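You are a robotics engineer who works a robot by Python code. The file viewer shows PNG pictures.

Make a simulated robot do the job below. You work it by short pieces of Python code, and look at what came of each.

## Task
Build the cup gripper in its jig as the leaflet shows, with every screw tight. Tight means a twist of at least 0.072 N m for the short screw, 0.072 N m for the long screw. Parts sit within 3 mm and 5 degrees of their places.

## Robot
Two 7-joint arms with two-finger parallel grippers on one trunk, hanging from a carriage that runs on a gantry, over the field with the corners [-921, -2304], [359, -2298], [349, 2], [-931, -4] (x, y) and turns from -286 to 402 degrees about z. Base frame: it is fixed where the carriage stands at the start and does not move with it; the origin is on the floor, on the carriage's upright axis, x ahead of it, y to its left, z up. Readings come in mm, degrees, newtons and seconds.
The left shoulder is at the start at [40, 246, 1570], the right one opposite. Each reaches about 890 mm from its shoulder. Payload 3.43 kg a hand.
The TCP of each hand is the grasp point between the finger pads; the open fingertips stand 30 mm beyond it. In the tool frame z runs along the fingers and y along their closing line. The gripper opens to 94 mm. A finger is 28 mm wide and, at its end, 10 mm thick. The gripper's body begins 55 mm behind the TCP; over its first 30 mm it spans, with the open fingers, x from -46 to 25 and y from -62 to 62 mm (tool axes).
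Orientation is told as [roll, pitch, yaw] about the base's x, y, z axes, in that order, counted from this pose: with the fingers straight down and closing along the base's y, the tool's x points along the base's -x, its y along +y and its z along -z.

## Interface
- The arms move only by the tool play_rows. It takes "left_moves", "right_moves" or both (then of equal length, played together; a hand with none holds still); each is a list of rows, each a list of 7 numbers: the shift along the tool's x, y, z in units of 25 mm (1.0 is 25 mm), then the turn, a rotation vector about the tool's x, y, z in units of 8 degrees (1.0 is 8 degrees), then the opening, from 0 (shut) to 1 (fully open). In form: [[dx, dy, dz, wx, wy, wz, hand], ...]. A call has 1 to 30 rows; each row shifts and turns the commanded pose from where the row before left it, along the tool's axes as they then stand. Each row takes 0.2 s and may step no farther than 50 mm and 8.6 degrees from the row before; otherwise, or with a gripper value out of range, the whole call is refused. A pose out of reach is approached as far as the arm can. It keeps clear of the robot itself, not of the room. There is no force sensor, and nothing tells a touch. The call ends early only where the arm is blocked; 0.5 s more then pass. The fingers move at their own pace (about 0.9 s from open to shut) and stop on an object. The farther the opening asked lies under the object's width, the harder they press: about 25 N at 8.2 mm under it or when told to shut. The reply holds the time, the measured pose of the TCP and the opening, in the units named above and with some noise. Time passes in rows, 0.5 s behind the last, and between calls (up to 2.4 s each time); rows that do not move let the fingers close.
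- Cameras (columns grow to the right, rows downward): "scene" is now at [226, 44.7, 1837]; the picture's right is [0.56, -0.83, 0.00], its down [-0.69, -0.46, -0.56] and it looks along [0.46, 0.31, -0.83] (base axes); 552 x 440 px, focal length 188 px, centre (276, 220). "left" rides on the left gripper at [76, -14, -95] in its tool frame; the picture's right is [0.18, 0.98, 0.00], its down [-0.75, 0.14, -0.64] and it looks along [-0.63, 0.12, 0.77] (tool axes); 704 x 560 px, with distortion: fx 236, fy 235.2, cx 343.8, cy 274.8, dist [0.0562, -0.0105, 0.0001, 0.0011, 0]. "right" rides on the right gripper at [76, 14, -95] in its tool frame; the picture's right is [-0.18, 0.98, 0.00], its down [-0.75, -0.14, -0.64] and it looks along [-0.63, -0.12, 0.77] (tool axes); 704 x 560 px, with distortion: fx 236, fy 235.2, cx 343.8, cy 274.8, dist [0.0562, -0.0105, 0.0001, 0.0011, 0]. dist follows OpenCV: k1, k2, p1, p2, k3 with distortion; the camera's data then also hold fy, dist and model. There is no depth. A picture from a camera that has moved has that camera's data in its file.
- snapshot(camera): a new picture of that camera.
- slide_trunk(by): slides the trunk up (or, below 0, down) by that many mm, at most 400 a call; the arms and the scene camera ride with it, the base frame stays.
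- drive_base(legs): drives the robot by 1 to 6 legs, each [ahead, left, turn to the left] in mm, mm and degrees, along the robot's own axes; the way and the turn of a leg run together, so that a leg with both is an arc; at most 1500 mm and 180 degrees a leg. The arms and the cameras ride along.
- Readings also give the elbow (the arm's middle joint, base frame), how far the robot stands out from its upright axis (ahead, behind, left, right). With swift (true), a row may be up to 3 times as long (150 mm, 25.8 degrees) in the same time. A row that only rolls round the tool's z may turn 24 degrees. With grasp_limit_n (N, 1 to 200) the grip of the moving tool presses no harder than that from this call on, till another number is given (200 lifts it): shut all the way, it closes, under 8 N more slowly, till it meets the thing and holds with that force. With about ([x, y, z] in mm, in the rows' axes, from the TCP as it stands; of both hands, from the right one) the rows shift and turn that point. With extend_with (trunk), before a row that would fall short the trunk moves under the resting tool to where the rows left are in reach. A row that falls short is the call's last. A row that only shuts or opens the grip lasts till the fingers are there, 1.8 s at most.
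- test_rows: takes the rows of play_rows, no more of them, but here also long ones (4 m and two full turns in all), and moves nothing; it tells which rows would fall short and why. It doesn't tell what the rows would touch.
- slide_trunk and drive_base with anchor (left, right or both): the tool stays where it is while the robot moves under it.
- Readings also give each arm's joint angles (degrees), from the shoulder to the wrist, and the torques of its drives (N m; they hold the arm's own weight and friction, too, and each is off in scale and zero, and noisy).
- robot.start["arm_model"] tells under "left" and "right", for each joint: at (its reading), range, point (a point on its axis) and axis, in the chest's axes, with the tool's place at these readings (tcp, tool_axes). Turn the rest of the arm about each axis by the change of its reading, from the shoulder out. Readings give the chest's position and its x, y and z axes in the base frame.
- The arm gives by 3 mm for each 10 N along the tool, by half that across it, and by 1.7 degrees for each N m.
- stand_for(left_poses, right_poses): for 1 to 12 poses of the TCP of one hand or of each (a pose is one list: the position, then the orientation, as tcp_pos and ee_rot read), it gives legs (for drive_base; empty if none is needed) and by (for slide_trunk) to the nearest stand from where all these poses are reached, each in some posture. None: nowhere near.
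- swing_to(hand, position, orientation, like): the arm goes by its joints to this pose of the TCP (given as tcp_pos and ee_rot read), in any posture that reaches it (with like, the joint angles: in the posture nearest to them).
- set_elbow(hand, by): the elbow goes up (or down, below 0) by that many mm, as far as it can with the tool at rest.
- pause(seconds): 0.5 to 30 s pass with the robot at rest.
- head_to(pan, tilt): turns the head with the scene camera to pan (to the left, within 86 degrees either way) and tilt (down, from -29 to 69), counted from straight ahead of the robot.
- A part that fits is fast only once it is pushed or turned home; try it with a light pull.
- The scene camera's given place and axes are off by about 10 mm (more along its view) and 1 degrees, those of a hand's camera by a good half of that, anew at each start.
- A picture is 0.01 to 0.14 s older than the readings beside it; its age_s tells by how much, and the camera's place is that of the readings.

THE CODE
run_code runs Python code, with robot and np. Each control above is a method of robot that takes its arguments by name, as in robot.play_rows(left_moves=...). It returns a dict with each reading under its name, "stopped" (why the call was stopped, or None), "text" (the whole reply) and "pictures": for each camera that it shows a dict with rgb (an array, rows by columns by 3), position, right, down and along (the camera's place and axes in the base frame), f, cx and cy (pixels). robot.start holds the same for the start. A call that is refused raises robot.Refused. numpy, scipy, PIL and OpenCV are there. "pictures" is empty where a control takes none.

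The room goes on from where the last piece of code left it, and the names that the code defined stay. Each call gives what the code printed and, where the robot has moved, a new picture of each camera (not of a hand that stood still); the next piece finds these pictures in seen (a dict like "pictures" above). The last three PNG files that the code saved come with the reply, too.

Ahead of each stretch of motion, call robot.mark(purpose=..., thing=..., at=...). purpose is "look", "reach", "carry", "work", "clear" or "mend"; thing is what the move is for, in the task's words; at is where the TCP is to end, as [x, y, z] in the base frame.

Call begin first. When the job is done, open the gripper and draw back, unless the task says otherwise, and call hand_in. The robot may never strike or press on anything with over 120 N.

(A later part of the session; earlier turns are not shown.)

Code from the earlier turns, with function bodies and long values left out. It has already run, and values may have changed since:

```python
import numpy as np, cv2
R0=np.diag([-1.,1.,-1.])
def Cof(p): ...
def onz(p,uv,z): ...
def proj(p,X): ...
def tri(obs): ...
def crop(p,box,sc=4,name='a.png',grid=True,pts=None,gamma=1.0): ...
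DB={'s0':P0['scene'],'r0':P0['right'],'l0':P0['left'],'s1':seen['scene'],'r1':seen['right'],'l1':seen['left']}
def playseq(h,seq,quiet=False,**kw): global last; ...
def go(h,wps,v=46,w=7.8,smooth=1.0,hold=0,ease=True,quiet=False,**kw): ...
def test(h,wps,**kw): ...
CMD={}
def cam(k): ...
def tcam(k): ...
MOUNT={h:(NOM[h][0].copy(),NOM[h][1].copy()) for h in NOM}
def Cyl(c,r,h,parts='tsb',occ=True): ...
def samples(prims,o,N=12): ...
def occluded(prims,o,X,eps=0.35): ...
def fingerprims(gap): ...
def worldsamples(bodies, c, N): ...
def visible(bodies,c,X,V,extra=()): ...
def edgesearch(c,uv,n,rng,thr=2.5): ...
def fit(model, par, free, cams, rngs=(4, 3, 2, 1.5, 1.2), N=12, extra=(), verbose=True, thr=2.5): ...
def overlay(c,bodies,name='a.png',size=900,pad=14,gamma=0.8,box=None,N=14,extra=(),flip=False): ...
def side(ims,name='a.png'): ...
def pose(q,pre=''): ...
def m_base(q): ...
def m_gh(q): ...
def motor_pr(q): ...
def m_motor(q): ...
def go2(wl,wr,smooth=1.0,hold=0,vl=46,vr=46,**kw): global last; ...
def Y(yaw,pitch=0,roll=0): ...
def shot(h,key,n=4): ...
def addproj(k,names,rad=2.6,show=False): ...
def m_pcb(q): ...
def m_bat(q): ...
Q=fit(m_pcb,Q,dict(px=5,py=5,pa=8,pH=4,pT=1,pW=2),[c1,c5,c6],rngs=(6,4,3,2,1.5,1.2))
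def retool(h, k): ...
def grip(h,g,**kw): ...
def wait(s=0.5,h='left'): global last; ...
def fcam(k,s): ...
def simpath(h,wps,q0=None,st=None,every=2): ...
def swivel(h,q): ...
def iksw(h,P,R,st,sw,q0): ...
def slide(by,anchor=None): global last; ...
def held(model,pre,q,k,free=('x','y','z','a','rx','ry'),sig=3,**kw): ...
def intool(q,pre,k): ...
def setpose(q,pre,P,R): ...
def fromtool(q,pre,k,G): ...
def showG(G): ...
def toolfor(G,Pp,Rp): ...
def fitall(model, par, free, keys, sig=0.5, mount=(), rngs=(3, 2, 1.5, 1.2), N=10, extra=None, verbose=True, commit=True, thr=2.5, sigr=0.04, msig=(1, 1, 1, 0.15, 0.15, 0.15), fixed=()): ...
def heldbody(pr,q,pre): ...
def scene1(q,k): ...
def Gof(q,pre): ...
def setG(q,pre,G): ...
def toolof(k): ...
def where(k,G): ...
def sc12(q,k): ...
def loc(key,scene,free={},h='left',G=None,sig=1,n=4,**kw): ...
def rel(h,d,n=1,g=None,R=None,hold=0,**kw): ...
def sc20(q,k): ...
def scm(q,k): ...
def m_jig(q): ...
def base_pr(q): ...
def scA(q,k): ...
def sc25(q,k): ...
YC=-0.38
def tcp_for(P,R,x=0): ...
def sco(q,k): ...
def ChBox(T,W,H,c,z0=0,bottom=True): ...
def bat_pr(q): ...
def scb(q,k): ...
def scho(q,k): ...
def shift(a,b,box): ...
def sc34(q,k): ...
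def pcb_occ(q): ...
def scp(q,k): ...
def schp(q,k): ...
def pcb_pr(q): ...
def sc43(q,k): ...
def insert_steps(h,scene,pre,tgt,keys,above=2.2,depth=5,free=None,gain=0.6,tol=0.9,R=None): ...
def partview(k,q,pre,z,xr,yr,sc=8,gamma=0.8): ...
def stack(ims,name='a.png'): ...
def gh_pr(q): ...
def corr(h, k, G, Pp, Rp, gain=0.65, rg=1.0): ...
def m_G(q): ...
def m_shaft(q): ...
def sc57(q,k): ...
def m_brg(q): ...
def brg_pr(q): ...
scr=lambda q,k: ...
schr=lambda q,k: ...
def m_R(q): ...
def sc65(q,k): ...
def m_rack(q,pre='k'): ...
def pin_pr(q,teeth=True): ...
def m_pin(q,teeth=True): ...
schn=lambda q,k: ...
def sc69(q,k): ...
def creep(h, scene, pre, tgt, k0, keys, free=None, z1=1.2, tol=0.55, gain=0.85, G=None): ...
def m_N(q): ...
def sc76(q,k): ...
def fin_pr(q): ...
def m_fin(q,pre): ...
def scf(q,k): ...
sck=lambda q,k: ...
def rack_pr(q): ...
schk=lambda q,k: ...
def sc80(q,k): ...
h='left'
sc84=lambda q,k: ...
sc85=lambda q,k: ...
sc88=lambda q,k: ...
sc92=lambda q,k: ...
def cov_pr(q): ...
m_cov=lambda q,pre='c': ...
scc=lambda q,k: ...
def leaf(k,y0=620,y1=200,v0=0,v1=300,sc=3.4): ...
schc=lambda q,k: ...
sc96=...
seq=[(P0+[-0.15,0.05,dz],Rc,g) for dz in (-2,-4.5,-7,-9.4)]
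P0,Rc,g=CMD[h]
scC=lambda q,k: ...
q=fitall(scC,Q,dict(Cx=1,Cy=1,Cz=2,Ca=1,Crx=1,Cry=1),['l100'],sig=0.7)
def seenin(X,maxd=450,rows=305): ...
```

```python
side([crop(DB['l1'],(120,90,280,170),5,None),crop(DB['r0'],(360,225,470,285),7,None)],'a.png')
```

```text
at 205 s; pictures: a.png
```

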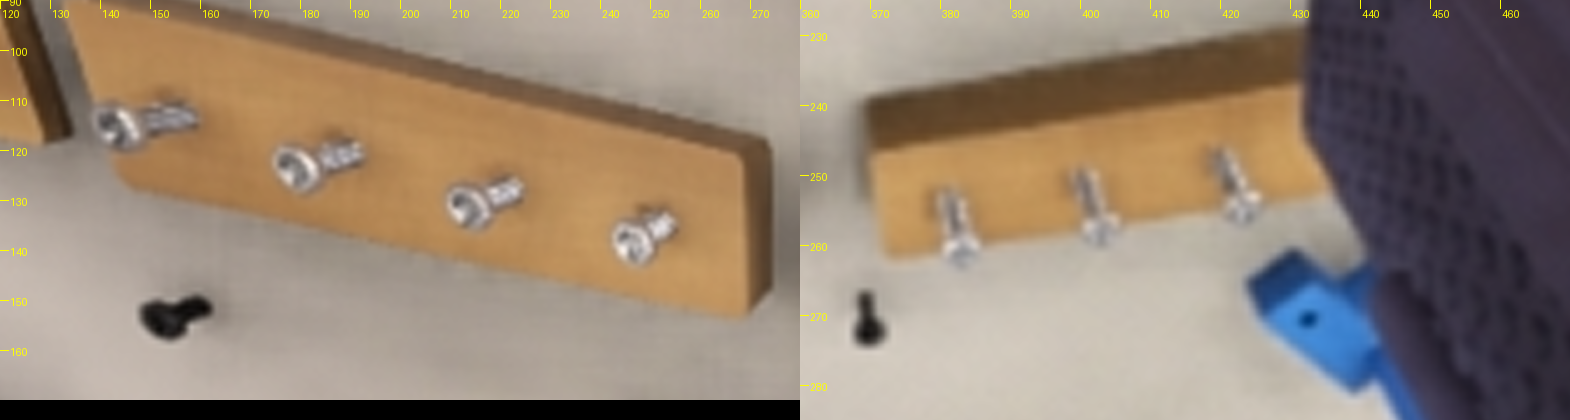

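```python
H1=[(143.5,115.2),(179.3,123.4),(213.6,131.2),(246.7,138.5)];B1=[(157.5,113.3),(190.5,120.5),(222,127.5),(252.5,134.5)]
x,e=tri([(cam('l1'),np.array(H1[0])),(cam('r0'),np.array((383,260.4))),(cam('l85'),np.array((45.8,54.2))),(cam('l87'),np.array((102.3,69.1)))]);print(x,e)
b,e=tri([(cam('l1'),np.array(B1[0])),(cam('l85'),np.array((85,56.8))),(cam('l87'),np.array((129.5,69.7)))]);print(b,e)
SH=[onz(cam('l1'),u,x[2]) for u in H1];print(np.array(SH));print(np.array([onz(cam('l1'),u,b[2]) for u in B1]))
Q.update(shR=4.4,shH=2.4,ssR=2.1,sdR=3.0,sdH=3.6)
def screw_pr(q,L,parts='s'):
    # origin: underside of the head
    return [Cyl((0,0,0),q['shR'],q['shH'],'tsb'),Cyl((0,0,-L),q['ssR'],L,parts)]
for i in range(4): Q.update({f's{i}x':SH[i][0],f's{i}y':SH[i][1],f's{i}z':SH[i][2]-1.5})
m_s=lambda q,i,L=18:[(screw_pr(q,L),*pose(q,f's{i}'))]
q=fitall(lambda q,k:m_s(q,0),Q,dict(s0x=1,s0y=1,s0z=1,shR=1,shH=1,ssR=.5,s0rx=2,s0ry=2),['l85','l87','l1','r0'],commit=False,rngs=(2,1.5,1.2)) if not Q.update(s0rx=0,s0ry=0) else 0
side([overlay(cam(k),m_s(q,0),None,size=600,pad=8) for k in('l85','l87','l1')],'a.png')
```

```text
[568.62 100.94 898.37] [array([-0.2,  0. ]), array([-0.2, -0. ]), array([0.4, 1.2]), array([-0.5, -1.9])]
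[569.16 100.79 874.49] [array([-0.3, -0.2]), array([0.6, 1.2]), array([-0.3, -1.4])]
[[568.53 101.16 898.37]
 [568.45 134.94 898.37]
 [568.35 168.87 898.37]
 [568.11 203.19 898.37]]
[[569.24 101.09 874.49]
 [568.7  134.96 874.49]
 [568.35 168.64 874.49]
 [568.33 202.62 874.49]]
s0x=568.56(0.32) s0y=101.40(0.28) s0z=896.54(0.45) shR=4.34(0.03) shH=3.04(0.17) ssR=1.61(0.04) s0rx=-1.32(0.26) s0ry=0.27(0.55)
   l85 [-0.04 -0.07  0.04 -0.    0.    0.  ] n 65 med 0.30
   l87 [ 0.22  0.11 -0.04  0.   -0.   -0.  ] n 48 med 0.21
   l1 [-0.24 -0.26  0.04 -0.01  0.   -0.01] n 59 med 0.18
   r0 [ 0.06  0.15  0.04  0.   -0.    0.  ] n 66 med 0.21
at 205 s; pictures: a.png
```

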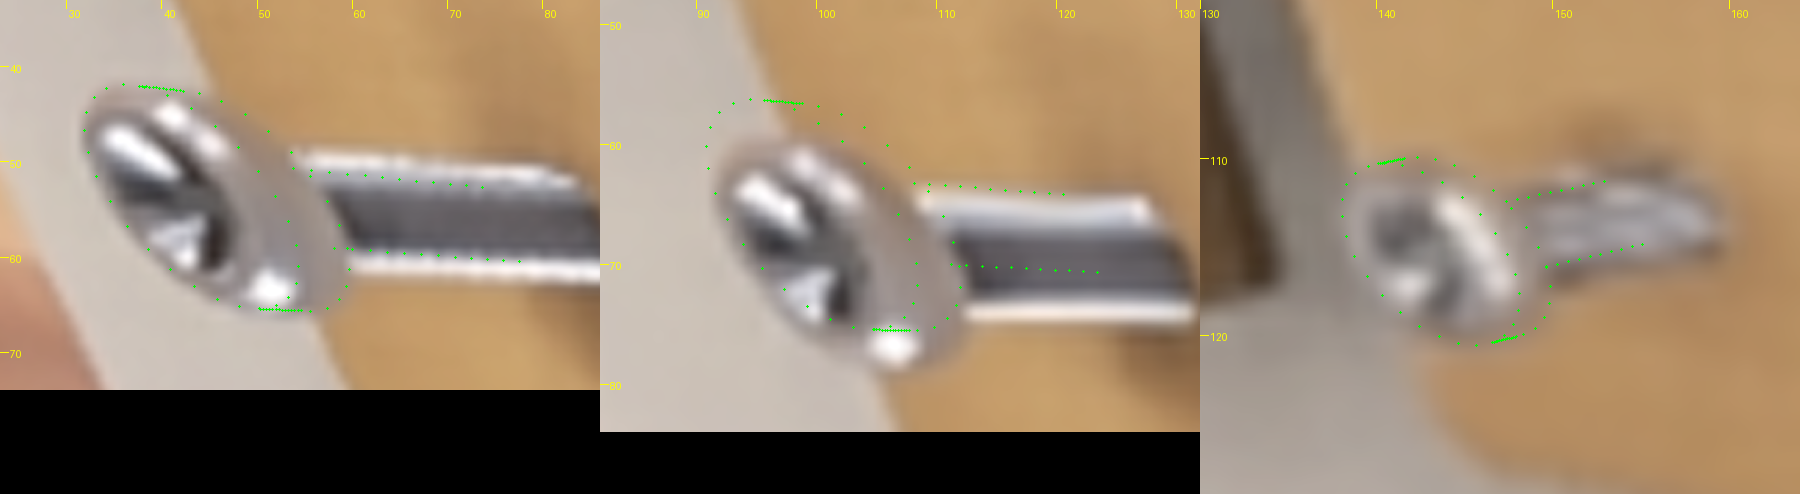

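```python
Q.update(shR=4.25,shH=3.0,ssR=2.05)
for i in range(4): Q.update({f's{i}z':896.6,f's{i}rx':0,f's{i}ry':0})
Rs=Y(-89.9)
Ps=tcp_for([Q['s3x'],Q['s3y'],896.6-2.0],Rs)
robot.mark(purpose='reach',thing='first long screw',at=[float(x) for x in Ps])
wps=[(CMD[h][0]+[-25,-45,8],Rs,40),(Ps+[2,10,50],Rs,20),(Ps+[0.5,-1.2,22],Rs,18,25)]
r=test(h,wps+[(Ps,Rs,18)])
if 'every row' in r['text']:
    go(h,wps,hold=3)
    shot(h,'l101')
    crop(DB['l101'],(280,130,420,300),6,'a.png',pts=proj(cam('l101'),[[Q[f's{i}x'],Q[f's{i}y'],899.6] for i in range(4)]))
```

```text
7 rows: every row is in reach
left t=207.4 stop=None P=[569.7 205.6 950.7] rpy=[0.0, 0.1, -89.8] gap=17.8 dP=[0.71 3.61 2.1 ] dR=[0.1 0.  0.1]
   q=[-22.6, 19.2, -18.2, 98.7, -27.1, -68.6, -39.8] tq=[0.97, 3.12, 1.85, 9.62, -0.12, 0.07, 0.04] chestz=1599.9
at 207 s; pictures: scene, left, a.png
```

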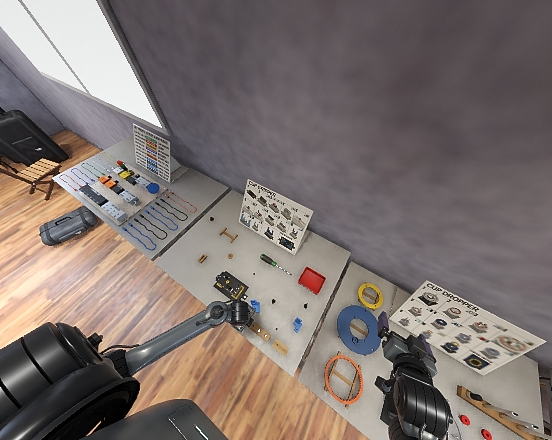

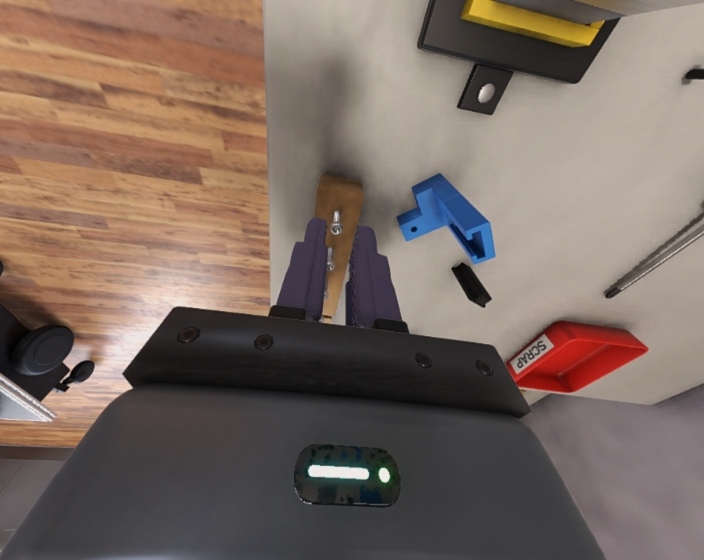

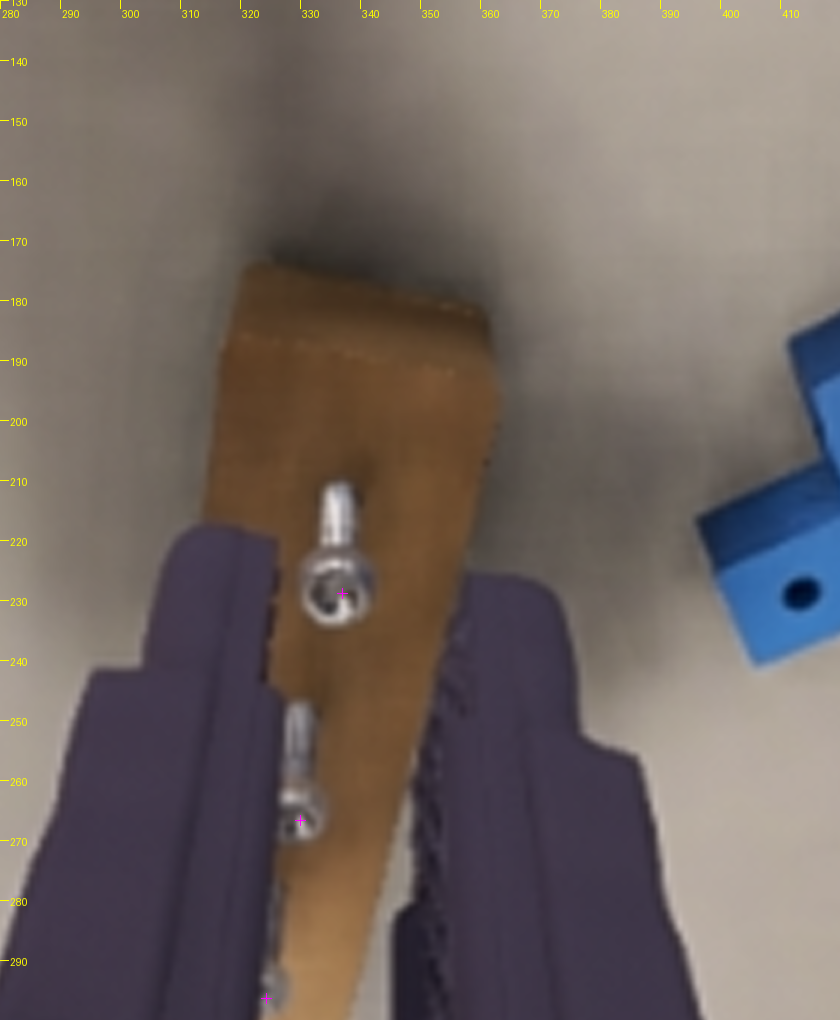

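```python
def fit_s(i,k,extra=None,sig=0.4):
    sc=lambda q,k:m_s(q,i)
    q=fitall(sc,Q,{f's{i}x':1.5,f's{i}y':1.5,f's{i}rx':1,f's{i}ry':1},[k],sig=0.01,rngs=(2.5,2,1.5,1.2),verbose=0)
    for n in('x','y','rx','ry'): Q[f's{i}'+n]=q[f's{i}'+n]
    G=intool(Q,f's{i}',k);showG(G);return G
G=fit_s(3,'l101')
print('cmd-tool',CMD[h][0]-toolof('l101')[0])
Pt,Rt=toolof('l101')
d=Rt@(G[0]-[0,YC,30.0])
go(h,[(CMD[h][0]+d+[0,0.5,0.3],None,18,14)],hold=2)
shot(h,'l102');G=fit_s(3,'l102');print('cmd-tool',CMD[h][0]-toolof('l102')[0])
overlay(cam('l102'),m_s(Q,3),'a.png',size=800,pad=25)
```

```text
in tool [-1.54 -2.24 53.44] [-0.29  1.45 89.8 ]
cmd-tool [-0.36 -2.9  -1.45]
left t=208.6 stop=None P=[567.2 203.1 925.5] rpy=[0.0, 0.1, -89.8] gap=17.8 dP=[-0.01  2.12  0.05] dR=[0.1 0.  0.1]
   q=[-20.4, 20.3, -22.2, 93.6, -23.3, -64.9, -40.3] tq=[1.54, 2.95, 1.42, 9.34, 0.08, -0.15, 0.05] chestz=1599.9
in tool [ 0.78  0.05 29.  ] [ 0.19  0.98 89.77]
cmd-tool [ 0.08 -1.8  -0.15]
at 209 s; pictures: scene, left, a.png
```

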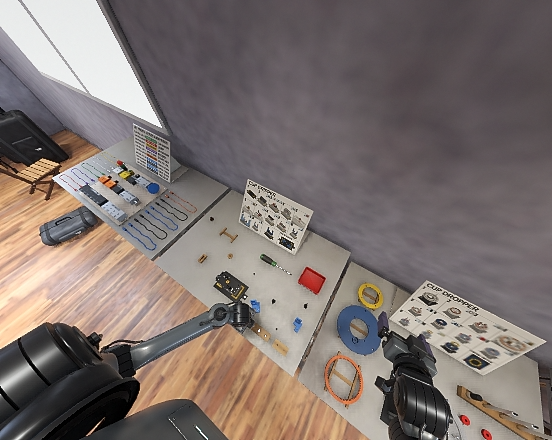

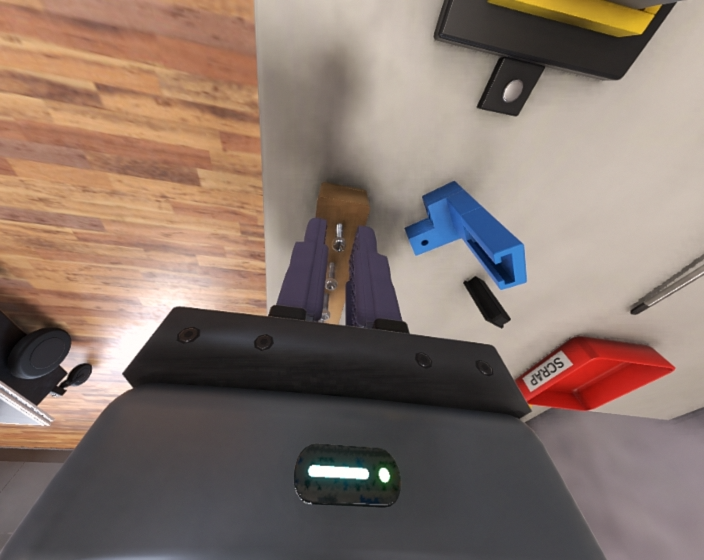

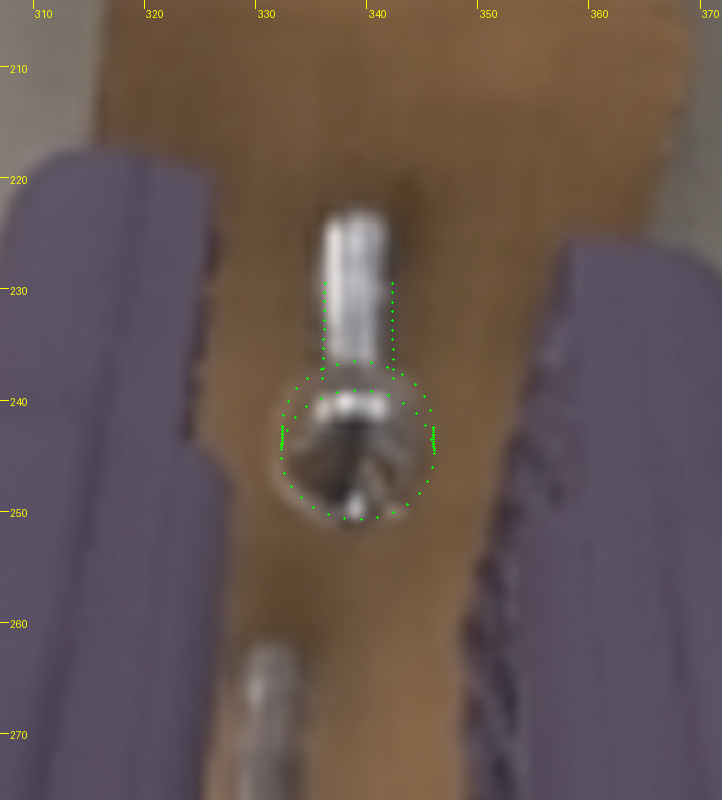

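```python
grip(h,0,quiet=True);wait(0.5)
HO={n:np.array(pose(Q,'C')[0]+pose(Q,'C')[1]@[sx*52.15,sy*18.05,0]) for n,(sx,sy) in dict(a=(-1,1),b=(-1,-1),c=(1,1),d=(1,-1)).items()};print(HO)
robot.mark(purpose='carry',thing='first long screw',at=[float(HO['a'][0]),float(HO['a'][1]),970])
go(h,[(CMD[h][0]+[0,0,32],None,0,14),(CMD[h][0]+[-5,25,85],None,0,40)],hold=3)
shot(h,'l103')
crop(DB['l103'],(310,185,370,265),10,'a.png',pts=proj(tcam('l103'),[[0.8,YC,29+d] for d in(0,40,45,50)]))
```

```text
left t=209.9 stop=None P=[567.3 202.9 925.6] rpy=[0.0, 0.1, -89.8] gap=8.2 dP=[0.09 1.92 0.15] dR=[0.1 0.  0.1]
   q=[-20.4, 20.3, -22.2, 93.6, -23.3, -64.9, -40.3] tq=[1.75, 3.26, 1.55, 9.08, 0.01, 0.04, 0.02] chestz=1599.9
{'a': array([665.62, 434.41, 933.3 ]), 'b': array([629.52, 434.29, 933.3 ]), 'c': array([665.98, 330.11, 933.3 ]), 'd': array([629.88, 329.99, 933.3 ])}
left t=211.6 stop=None P=[ 559.2  227.9 1011. ] rpy=[0.0, 0.1, -89.8] gap=8.2 dP=[-3.01  1.92  0.55] dR=[0.1 0.  0.1]
   q=[-30.0, 11.8, -2.8, 111.3, -42.2, -77.0, -39.9] tq=[0.48, 3.01, 1.06, 9.53, 0.08, 0.1, 0.05] chestz=1599.9
at 212 s; pictures: scene, left, a.png
```

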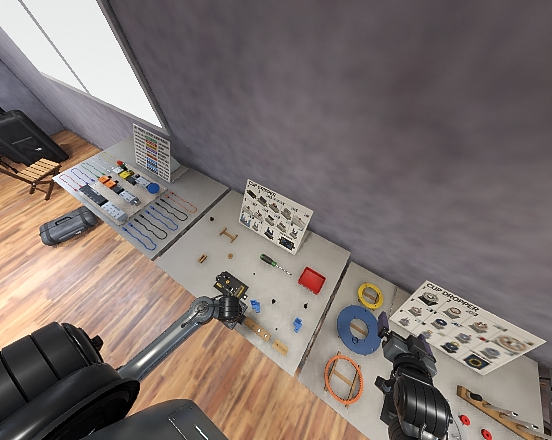

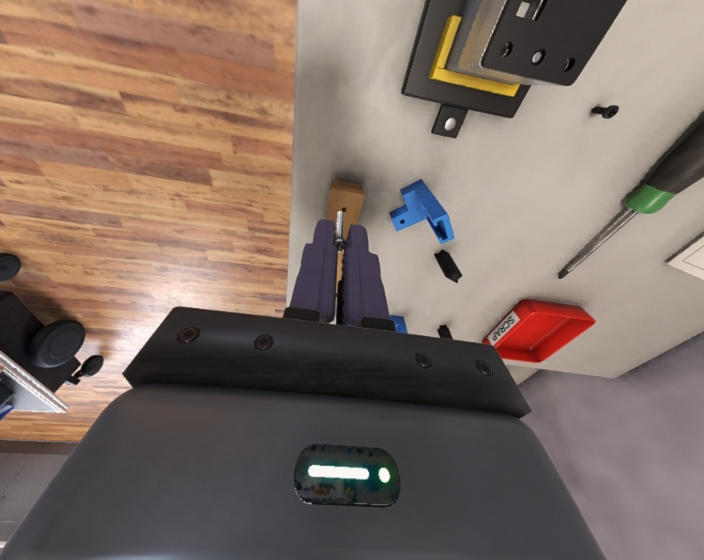

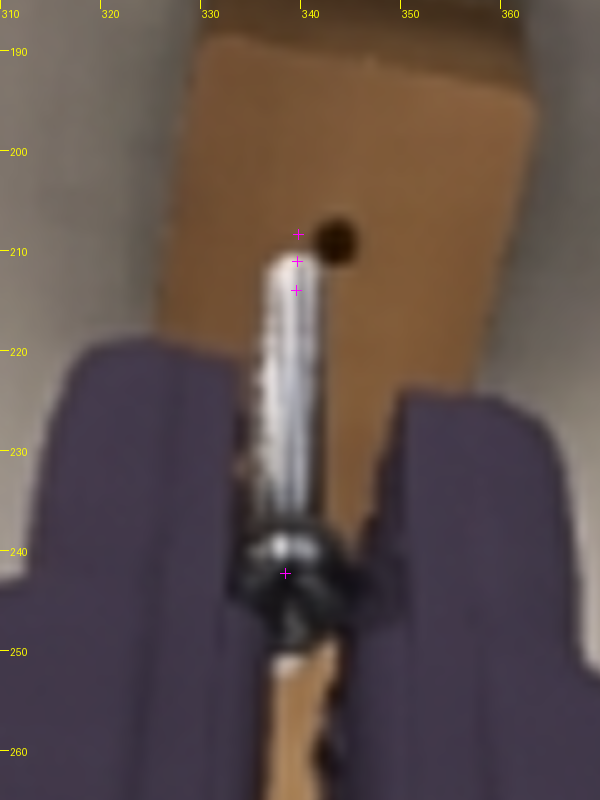

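```python
Q['sL']=44.0
def hs_pr(q): return [Cyl((0,0,0),q['shR'],q['shH'],''),Cyl((0,0,-q['sL']),1.95,q['sL'],'sb')]
schs=lambda q,k:[heldbody(hs_pr(q),q,'hs')]
setG(Q,'hs',(np.array([0.8,YC,29.0]),R0))
q=fitall(schs,Q,{'hsy':.3,'hsrx':2,'hsry':2},['l103'],rngs=(2,1.5,1.2),N=16)
Q.update({k_:q[k_] for k_ in('hsy','hsrx','hsry')})
def tipG(q): G=Gof(q,'hs');return G[0]+G[1]@[0,0,-q['sL']]
print(tipG(Q))
def raydir(tp): v=tp-MOUNT['left'][0];return v/v[2]
tp=tipG(Q);rv=raydir(tp);print(rv)
hole=HO['a']
Pa=hole-Rs@(tp+rv*4.5)
wps=[([600,330,1045],Rs,0),(Pa+[-12,-12,32],Rs,0),(Pa+[0.5,-1.5,0],Rs,0,18)]
r=test(h,wps+[(Pa+[0,0,-45],Rs,0)])
if 'every row' in r['text']:
    go(h,wps,hold=3)
    scS=lambda q,k:m_jig(q)+m_N(q)+m_rack(q,'K')+m_rack(q,'K2')+m_cov(q,'C')
    q=loc('l104',scS,{})
    Pt,Rt=toolof('l104');T=Pt+Rt@tp;print('tip',T,'ray hits',T+Rt@rv*(T[2]-hole[2])/-(Rt@rv)[2]-hole)
    side([overlay(cam('l104'),scS(q,'l104')+schs(q,'l104'),None,size=700,box=(290,160,410,290),gamma=0.6),crop(DB['l104'],(320,190,360,255),11,None,gamma=0.6,pts=proj(cam('l104'),[hole,T]))],'a.png')
```

```text
hsy=-1.06(0.17) hsrx=0.69(0.31) hsry=-1.21(0.20)
   l103 [ 0.  0.  0.  0. -0. -0.] n 36 med 0.21
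[-0.13 -0.54 72.99]
[-0.46  0.06  1.  ]
9 rows: every row is in reach
left t=214.0 stop=None P=[ 665.8  439.2 1009.6] rpy=[0.0, 0.1, -89.8] gap=8.2 dP=[-0.57  4.07 -1.19] dR=[0.1 0.  0.1]
   q=[-4.9, 6.0, 36.1, 86.2, -60.5, -81.1, -65.4] tq=[5.43, 8.71, 1.22, 10.09, 0.07, -0.04, 0.06] chestz=1599.9

   l104 [ 0.67  0.03  0.    0.   -0.01  0.  ] n 153 med 0.25
tool [ 667.15  437.83 1009.5 ] cmd-tool [-0.78 -2.7   1.29] rot [-0.02  0.1  -0.08]
tip [666.73 437.72 936.51] ray hits [1.33 1.82 0.  ]
at 214 s; pictures: scene, left, a.png
```

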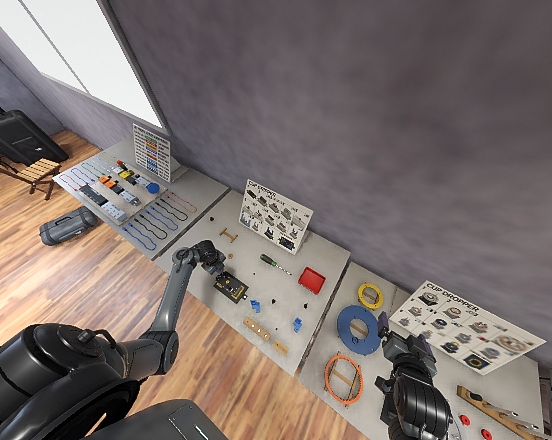

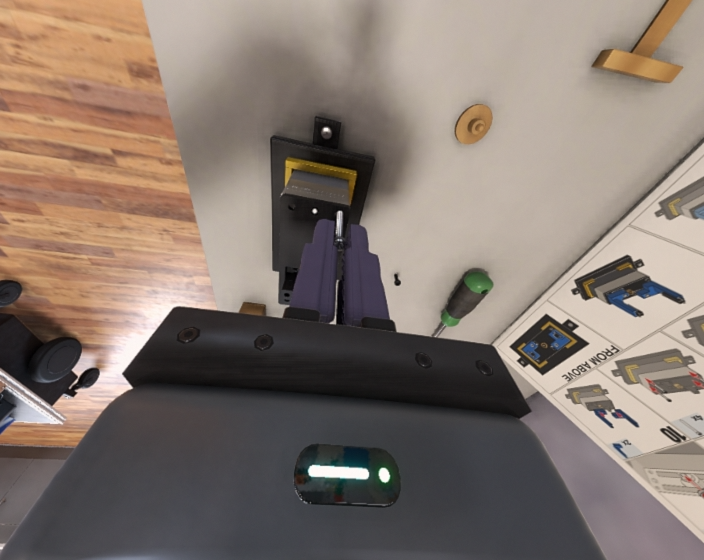

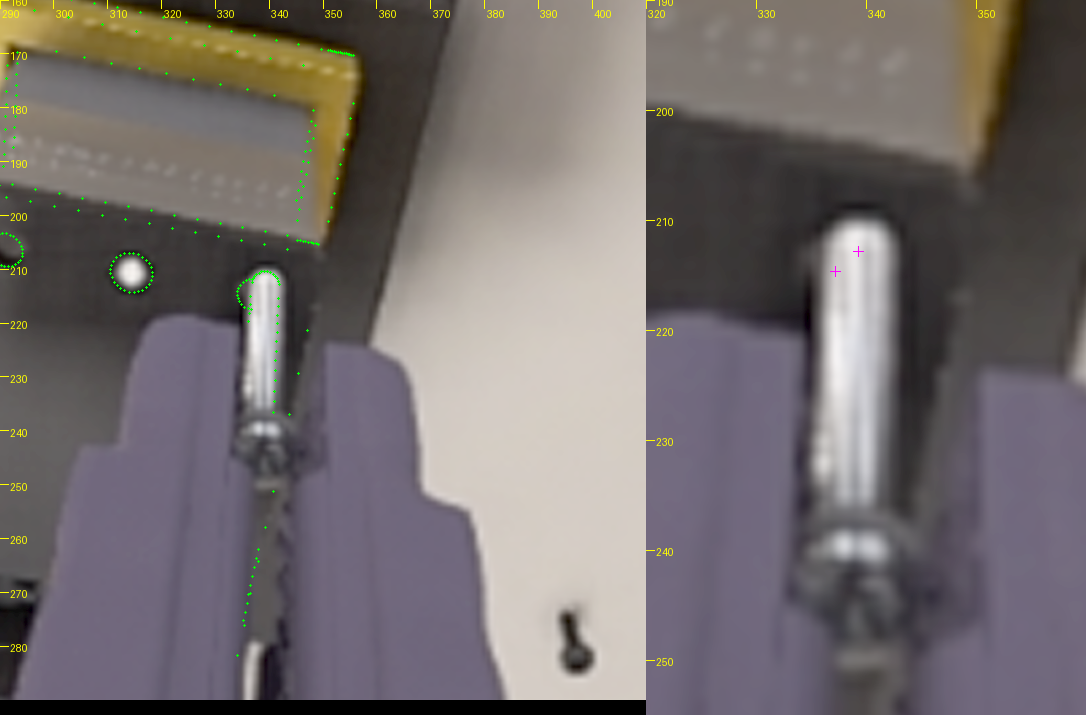

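```python
def tiperr(key,hole,tp,show=True):
    q=loc(key,scS,{},verbose=0)
    Pt,Rt=toolof(key);T=Pt+Rt@tp;rw=Rt@raydir(tp);e=hole-(T+rw*(T[2]-hole[2])/-rw[2]);print('tip',T,'above',round(T[2]-hole[2],2),'err',e[:2])
    if show: side([overlay(cam(key),scS(q,key),None,size=700,box=(270,160,410,290),gamma=0.6),crop(DB[key],(320,190,360,255),10,None,gamma=0.6,pts=proj(cam(key),[hole,T]))],'a.png')
    return e,T[2]-hole[2],rw/-rw[2]
rel(h,(-0.85,-1.5,-0.3),1,hold=3,quiet=True)
e,ab,rw=tiperr('l105',hole,tp)
```

```text
tool [ 665.52  436.66 1009.67] cmd-tool [-0.   -3.03  0.82] rot [-0.05  0.06 -0.09]
tip [665.06 436.6  936.68] above 3.38 err [ 0.33 -0.62]
at 215 s; pictures: scene, a.png
```

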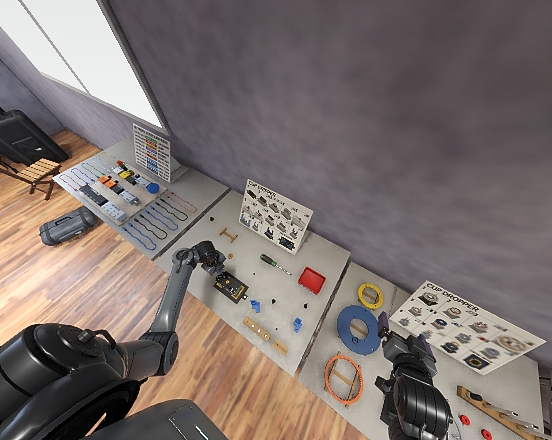

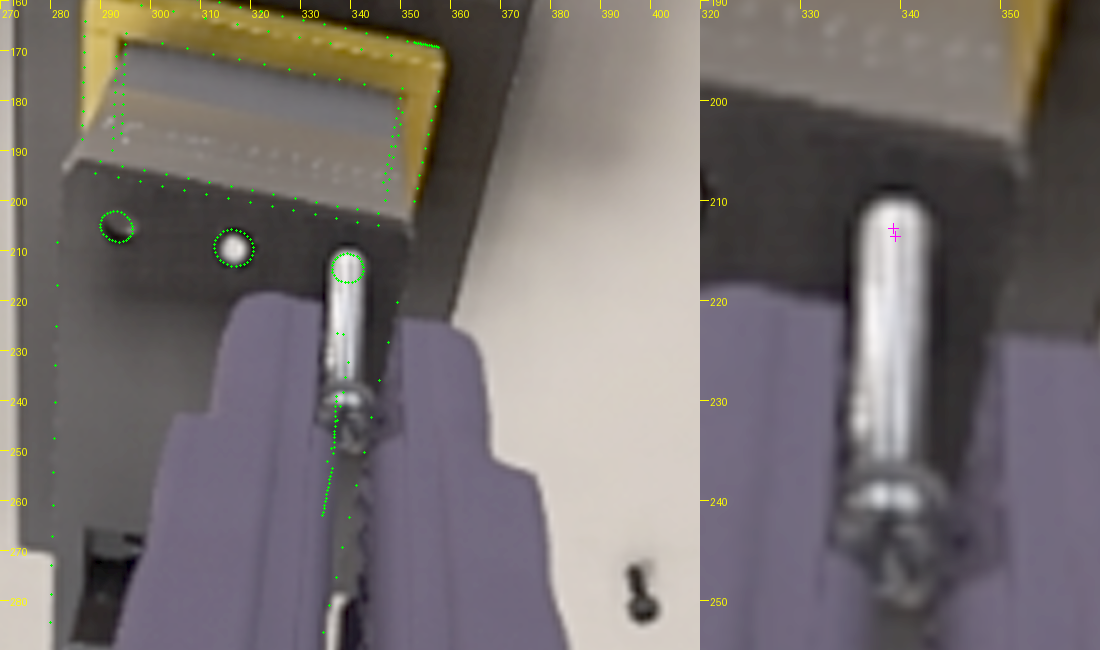

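```python
def enter(e,ab,rw,over=1.3,depth=4.0,gain=0.75):
    P0,Rc,g=CMD[h];c=np.array([gain*e[0],gain*e[1],0])
    D=ab+over
    seq=[(P0+c+rw*D*f,Rc,g) for f in(0.3,0.65,1.0)]
    seq+=[(seq[-1][0]+[0,0,-depth*f],Rc,g) for f in(0.4,1.0)]
    playseq(h,seq+[seq[-1]]*2)
enter(e,ab,rw)
e,ab,rw=tiperr('l106',hole,tp)
```

```text
left t=216.4 stop=None P=[ 666.7  433.4 1002.3] rpy=[-0.1, 0.2, -89.8] gap=8.2 dP=[0.62 2.4  0.5 ] dR=[0.2 0.1 0.1]
   q=[-5.8, 7.0, 33.6, 85.6, -58.4, -79.5, -65.0] tq=[4.91, 8.23, 1.26, 8.62, -0.06, 0.24, 0.04] chestz=1600.0
tool [ 666.75  432.68 1001.13] cmd-tool [-0.68 -1.68  0.68] rot [-0.19  0.05 -0.13]
tip [666.28 432.8  928.14] above -5.16 err [-0.32 -0.76]
at 216 s; pictures: scene, left, a.png
```

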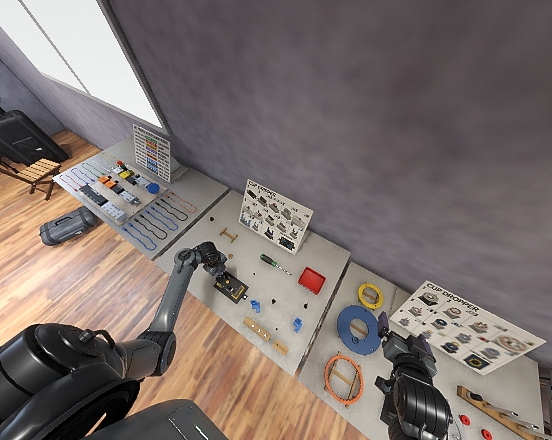

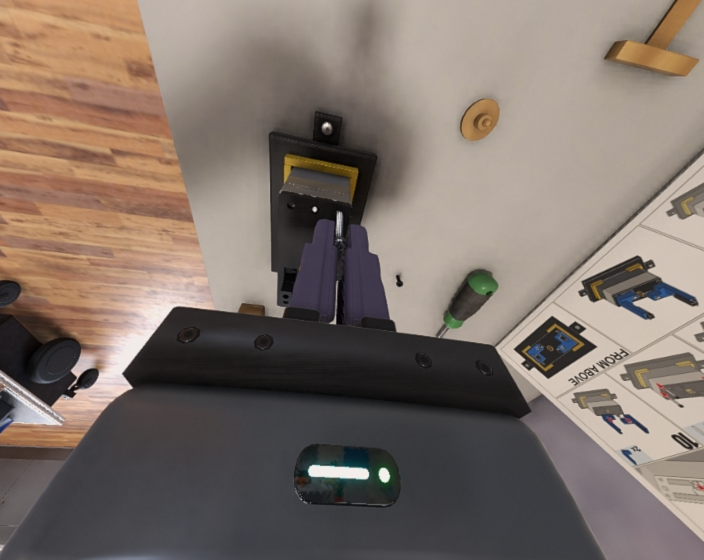

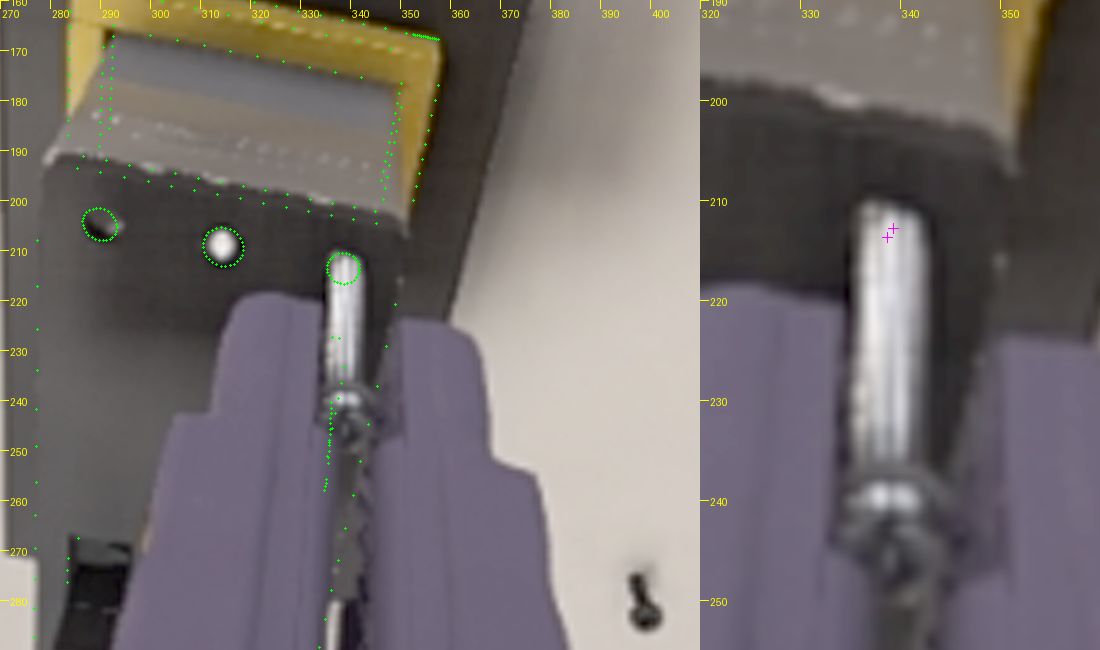

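```python
P0,Rc,g=CMD[h]
seq=[(P0+[-0.45,0.6,-dz],Rc,g) for dz in(2,6,12,18,23,27,30)]
playseq(h,seq+[seq[-1]]*2)
e,ab,rw=tiperr('l107',hole,tp,show=False)
side([overlay(cam('l107'),scS(Q,'l107'),None,size=700,box=(260,160,410,290),gamma=0.6),crop(DB['l107'],(320,205,360,270),10,None,gamma=0.6,pts=proj(cam('l107'),[hole]))],'a.png')
```

```text
left t=218.3 stop=None P=[665.9 434.2 972. ] rpy=[0.0, 0.1, -89.8] gap=8.2 dP=[0.27 2.6  0.2 ] dR=[0.1 0.  0.1]
   q=[-7.5, 10.9, 27.3, 80.6, -49.8, -72.9, -67.7] tq=[5.41, 9.22, 2.31, 9.68, -0.13, -0.08, 0.04] chestz=1599.7
tool [666.01 433.79 971.12] cmd-tool [-0.38 -2.19  0.68] rot [-0.12  0.09 -0.08]
tip [665.59 433.81 898.13] above -35.17 err [  2.36 -15.65]
at 218 s; pictures: scene, left, a.png
```

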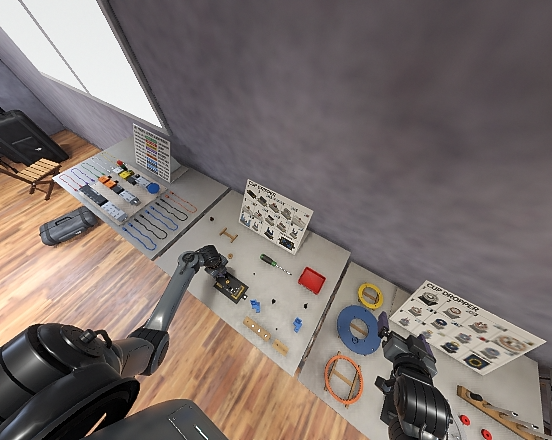

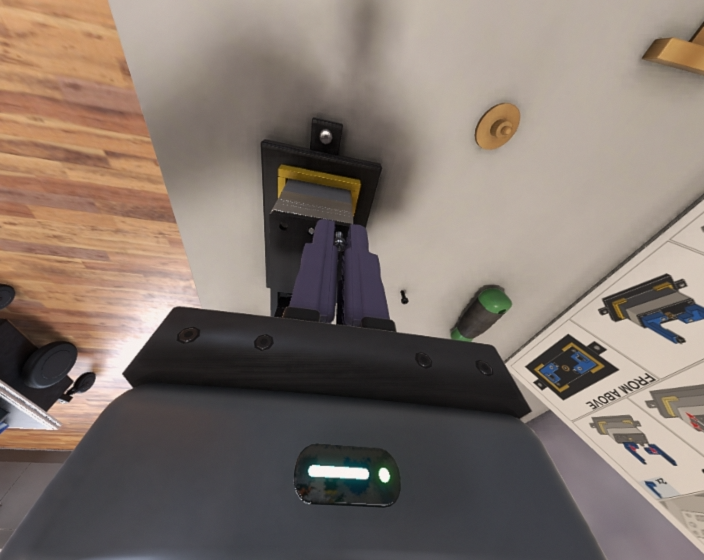

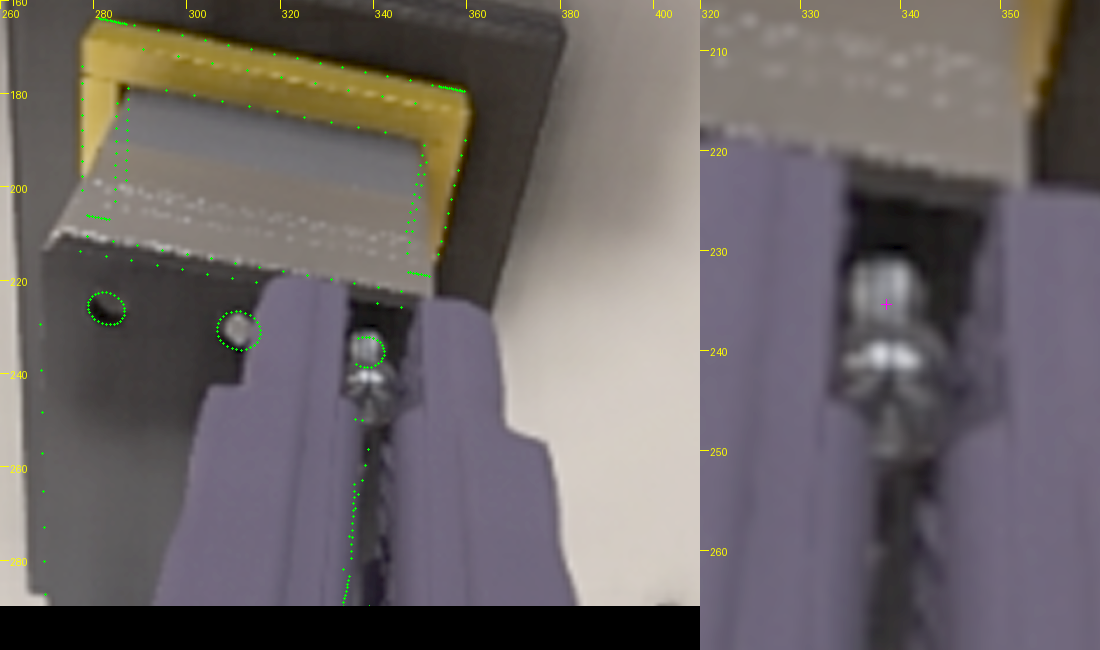

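```python
robot.mark(purpose='clear',thing='first long screw',at=[665.6,432,1000])
grip(h,18,quiet=True)
shot(h,'l108')
Pt,Rt=toolof('l107');DB['l108']['tool']=(Pt,Rt)
q=loc('l108',scS,{},verbose=0)
crop(DB['l108'],(315,205,365,270),12,'a.png',gamma=0.6,pts=proj(cam('l108'),[hole+[0,0,d] for d in(0,5,10)]))
```

```text
tool [665.94 434.11 972.7 ] cmd-tool [-0.31 -2.51 -0.9 ] rot [-0.12  0.09 -0.06]
at 219 s; pictures: scene, left, a.png
```

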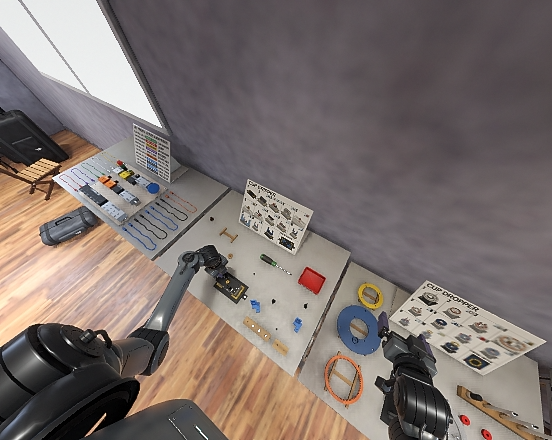

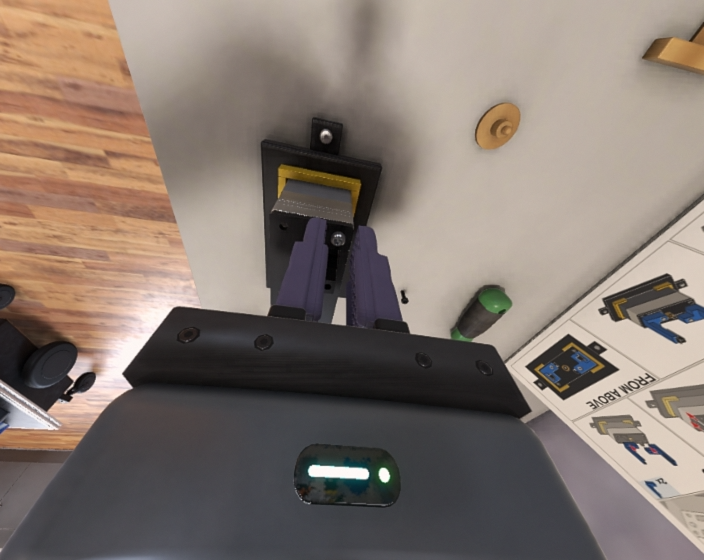

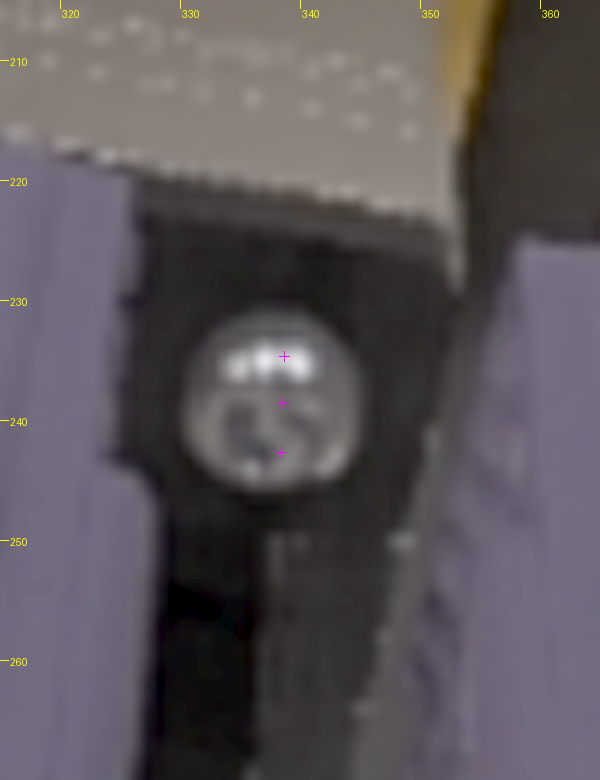

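```python
def reach_screw(i,name,k1,k2,via):
    Ps=tcp_for([Q[f's{i}x'],Q[f's{i}y'],896.6-2.5],Rs)
    robot.mark(purpose='reach',thing=name,at=[float(x) for x in Ps])
    wps=[(CMD[h][0]+[0,0,30],Rs,18,25)]+[(v,Rs,18) for v in via]+[(Ps+[2,12,50],Rs,18),(Ps+[-0.2,-2.2,16],Rs,18,25)]
    r=test(h,wps+[(Ps,Rs,18)]);assert 'every row' in r['text']
    go(h,wps,hold=2,quiet=True)
    shot(h,k1);G=fit_s(i,k1);Pt,Rt=toolof(k1);print('cmd-tool',CMD[h][0]-Pt)
    d=Rt@(G[0]-[0,YC,29.5]);assert np.hypot(*d[:2])<4
    go(h,[(CMD[h][0]+d*[0.7,0.7,1]+[0,0,0.4],None,18,12)],hold=1,quiet=True)
    shot(h,k2);G=fit_s(i,k2);print('cmd-tool',CMD[h][0]-toolof(k2)[0])
    overlay(cam(k2),m_s(Q,i),'a.png',size=600,pad=25)
    return G
G=reach_screw(2,'second long screw','l109','l110',[[640,390,1012]])
```

```text
10 rows: every row is in reach
in tool [-0.76  0.74 46.4 ] [-0.29  1.23 89.74]
cmd-tool [ 1.06 -2.25 -0.91]
in tool [ 0.14 -1.3  29.45] [-0.34  0.71 89.76]
cmd-tool [ 0.78 -0.71 -0.46]
at 222 s; pictures: scene, left, a.png
```

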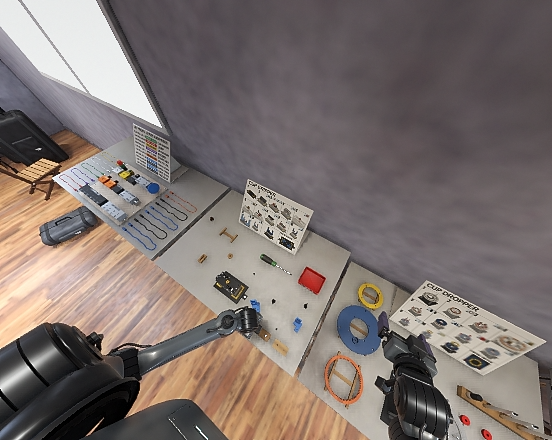

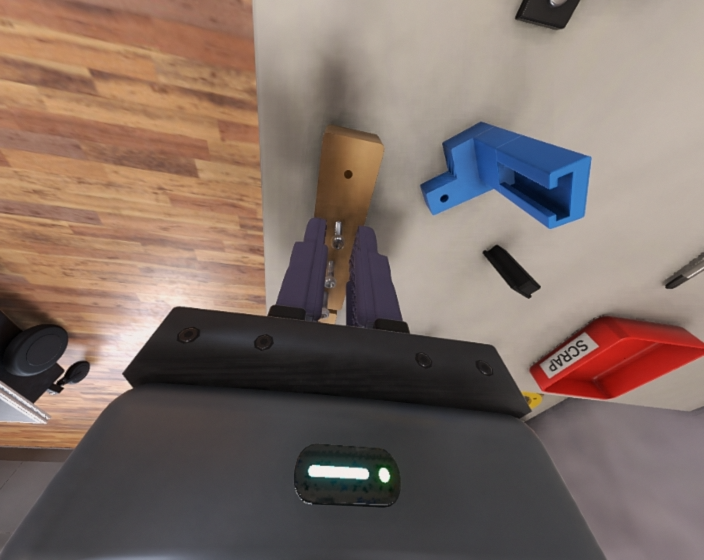

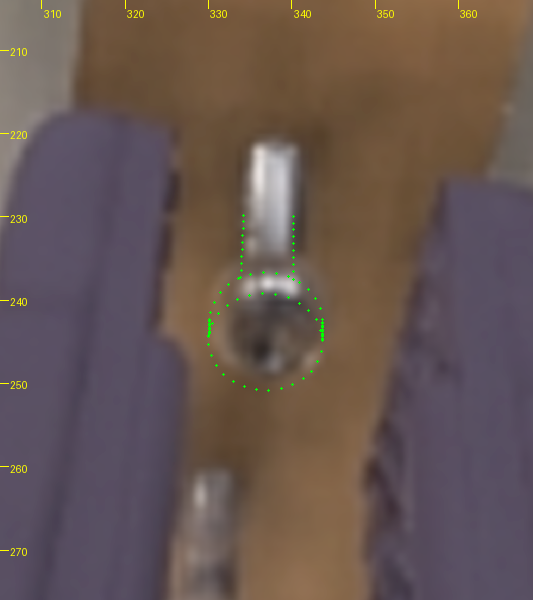

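```python
def tipfit(key):
    global tp
    q=fitall(schs,Q,{'hsy':.2,'hsrx':2,'hsry':2},[key],rngs=(2.5,2,1.5,1.2),N=16,commit=False,verbose=0)
    Q.update({k_:q[k_] for k_ in('hsy','hsrx','hsry')});tp=tipG(Q);print('tip in tool',tp);return tp
def carry_screw(G,hole,name,key,via,bias=(0.2,-2.0,0)):
    grip(h,0,quiet=True);wait(0.5)
    setG(Q,'hs',(np.array([G[0][0],-0.7,G[0][2]]),R0));Q['hsry']=-0.6
    tp=tipG(Q);Pa=hole-Rs@(tp+raydir(tp)*4.5)
    robot.mark(purpose='carry',thing=name,at=[float(hole[0]),float(hole[1]),968])
    P0=CMD[h][0]
    wps=[(P0+[0,0,32],None,0,16),(P0+[-3,15,75],None,0,40)]+[(v,Rs,0) for v in via]+[(Pa+[-8,-8,32],Rs,0),(Pa+bias,Rs,0,18)]
    r=test(h,wps+[(Pa+[0,0,-45],Rs,0)]);assert 'every row' in r['text']
    go(h,wps,hold=3,quiet=True)
    shot(h,key);tp=tipfit(key)
    return tiperr(key,hole,tp)
G=(G[0]+[0.8,0,0],G[1])
hole=HO['b']
e,ab,rw=carry_screw(G,hole,'second long screw','l111',[[590,330,1045]])
```

```text
left t=223.7 stop=None P=[568.7 168.3 925.5] rpy=[0.0, 0.1, -89.8] gap=8.1 dP=[-0.63  2.11 -0.09] dR=[0.1 0.  0.1]
   q=[-19.4, 17.6, -26.4, 93.3, -15.9, -67.2, -44.3] tq=[1.77, 0.82, 1.17, 9.31, -0.02, 0.03, 0.04] chestz=1599.3
13 rows: every row is in reach
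tip in tool [ 1.32 -1.28 73.45]
tool [ 630.39  435.28 1010.07] cmd-tool [-0.26 -1.4   1.18] rot [-0.06  0.12 -0.08]
tip [629.26 436.68 936.62] above 3.32 err [ 0.05 -0.88]
at 227 s; pictures: scene, left, a.png
```

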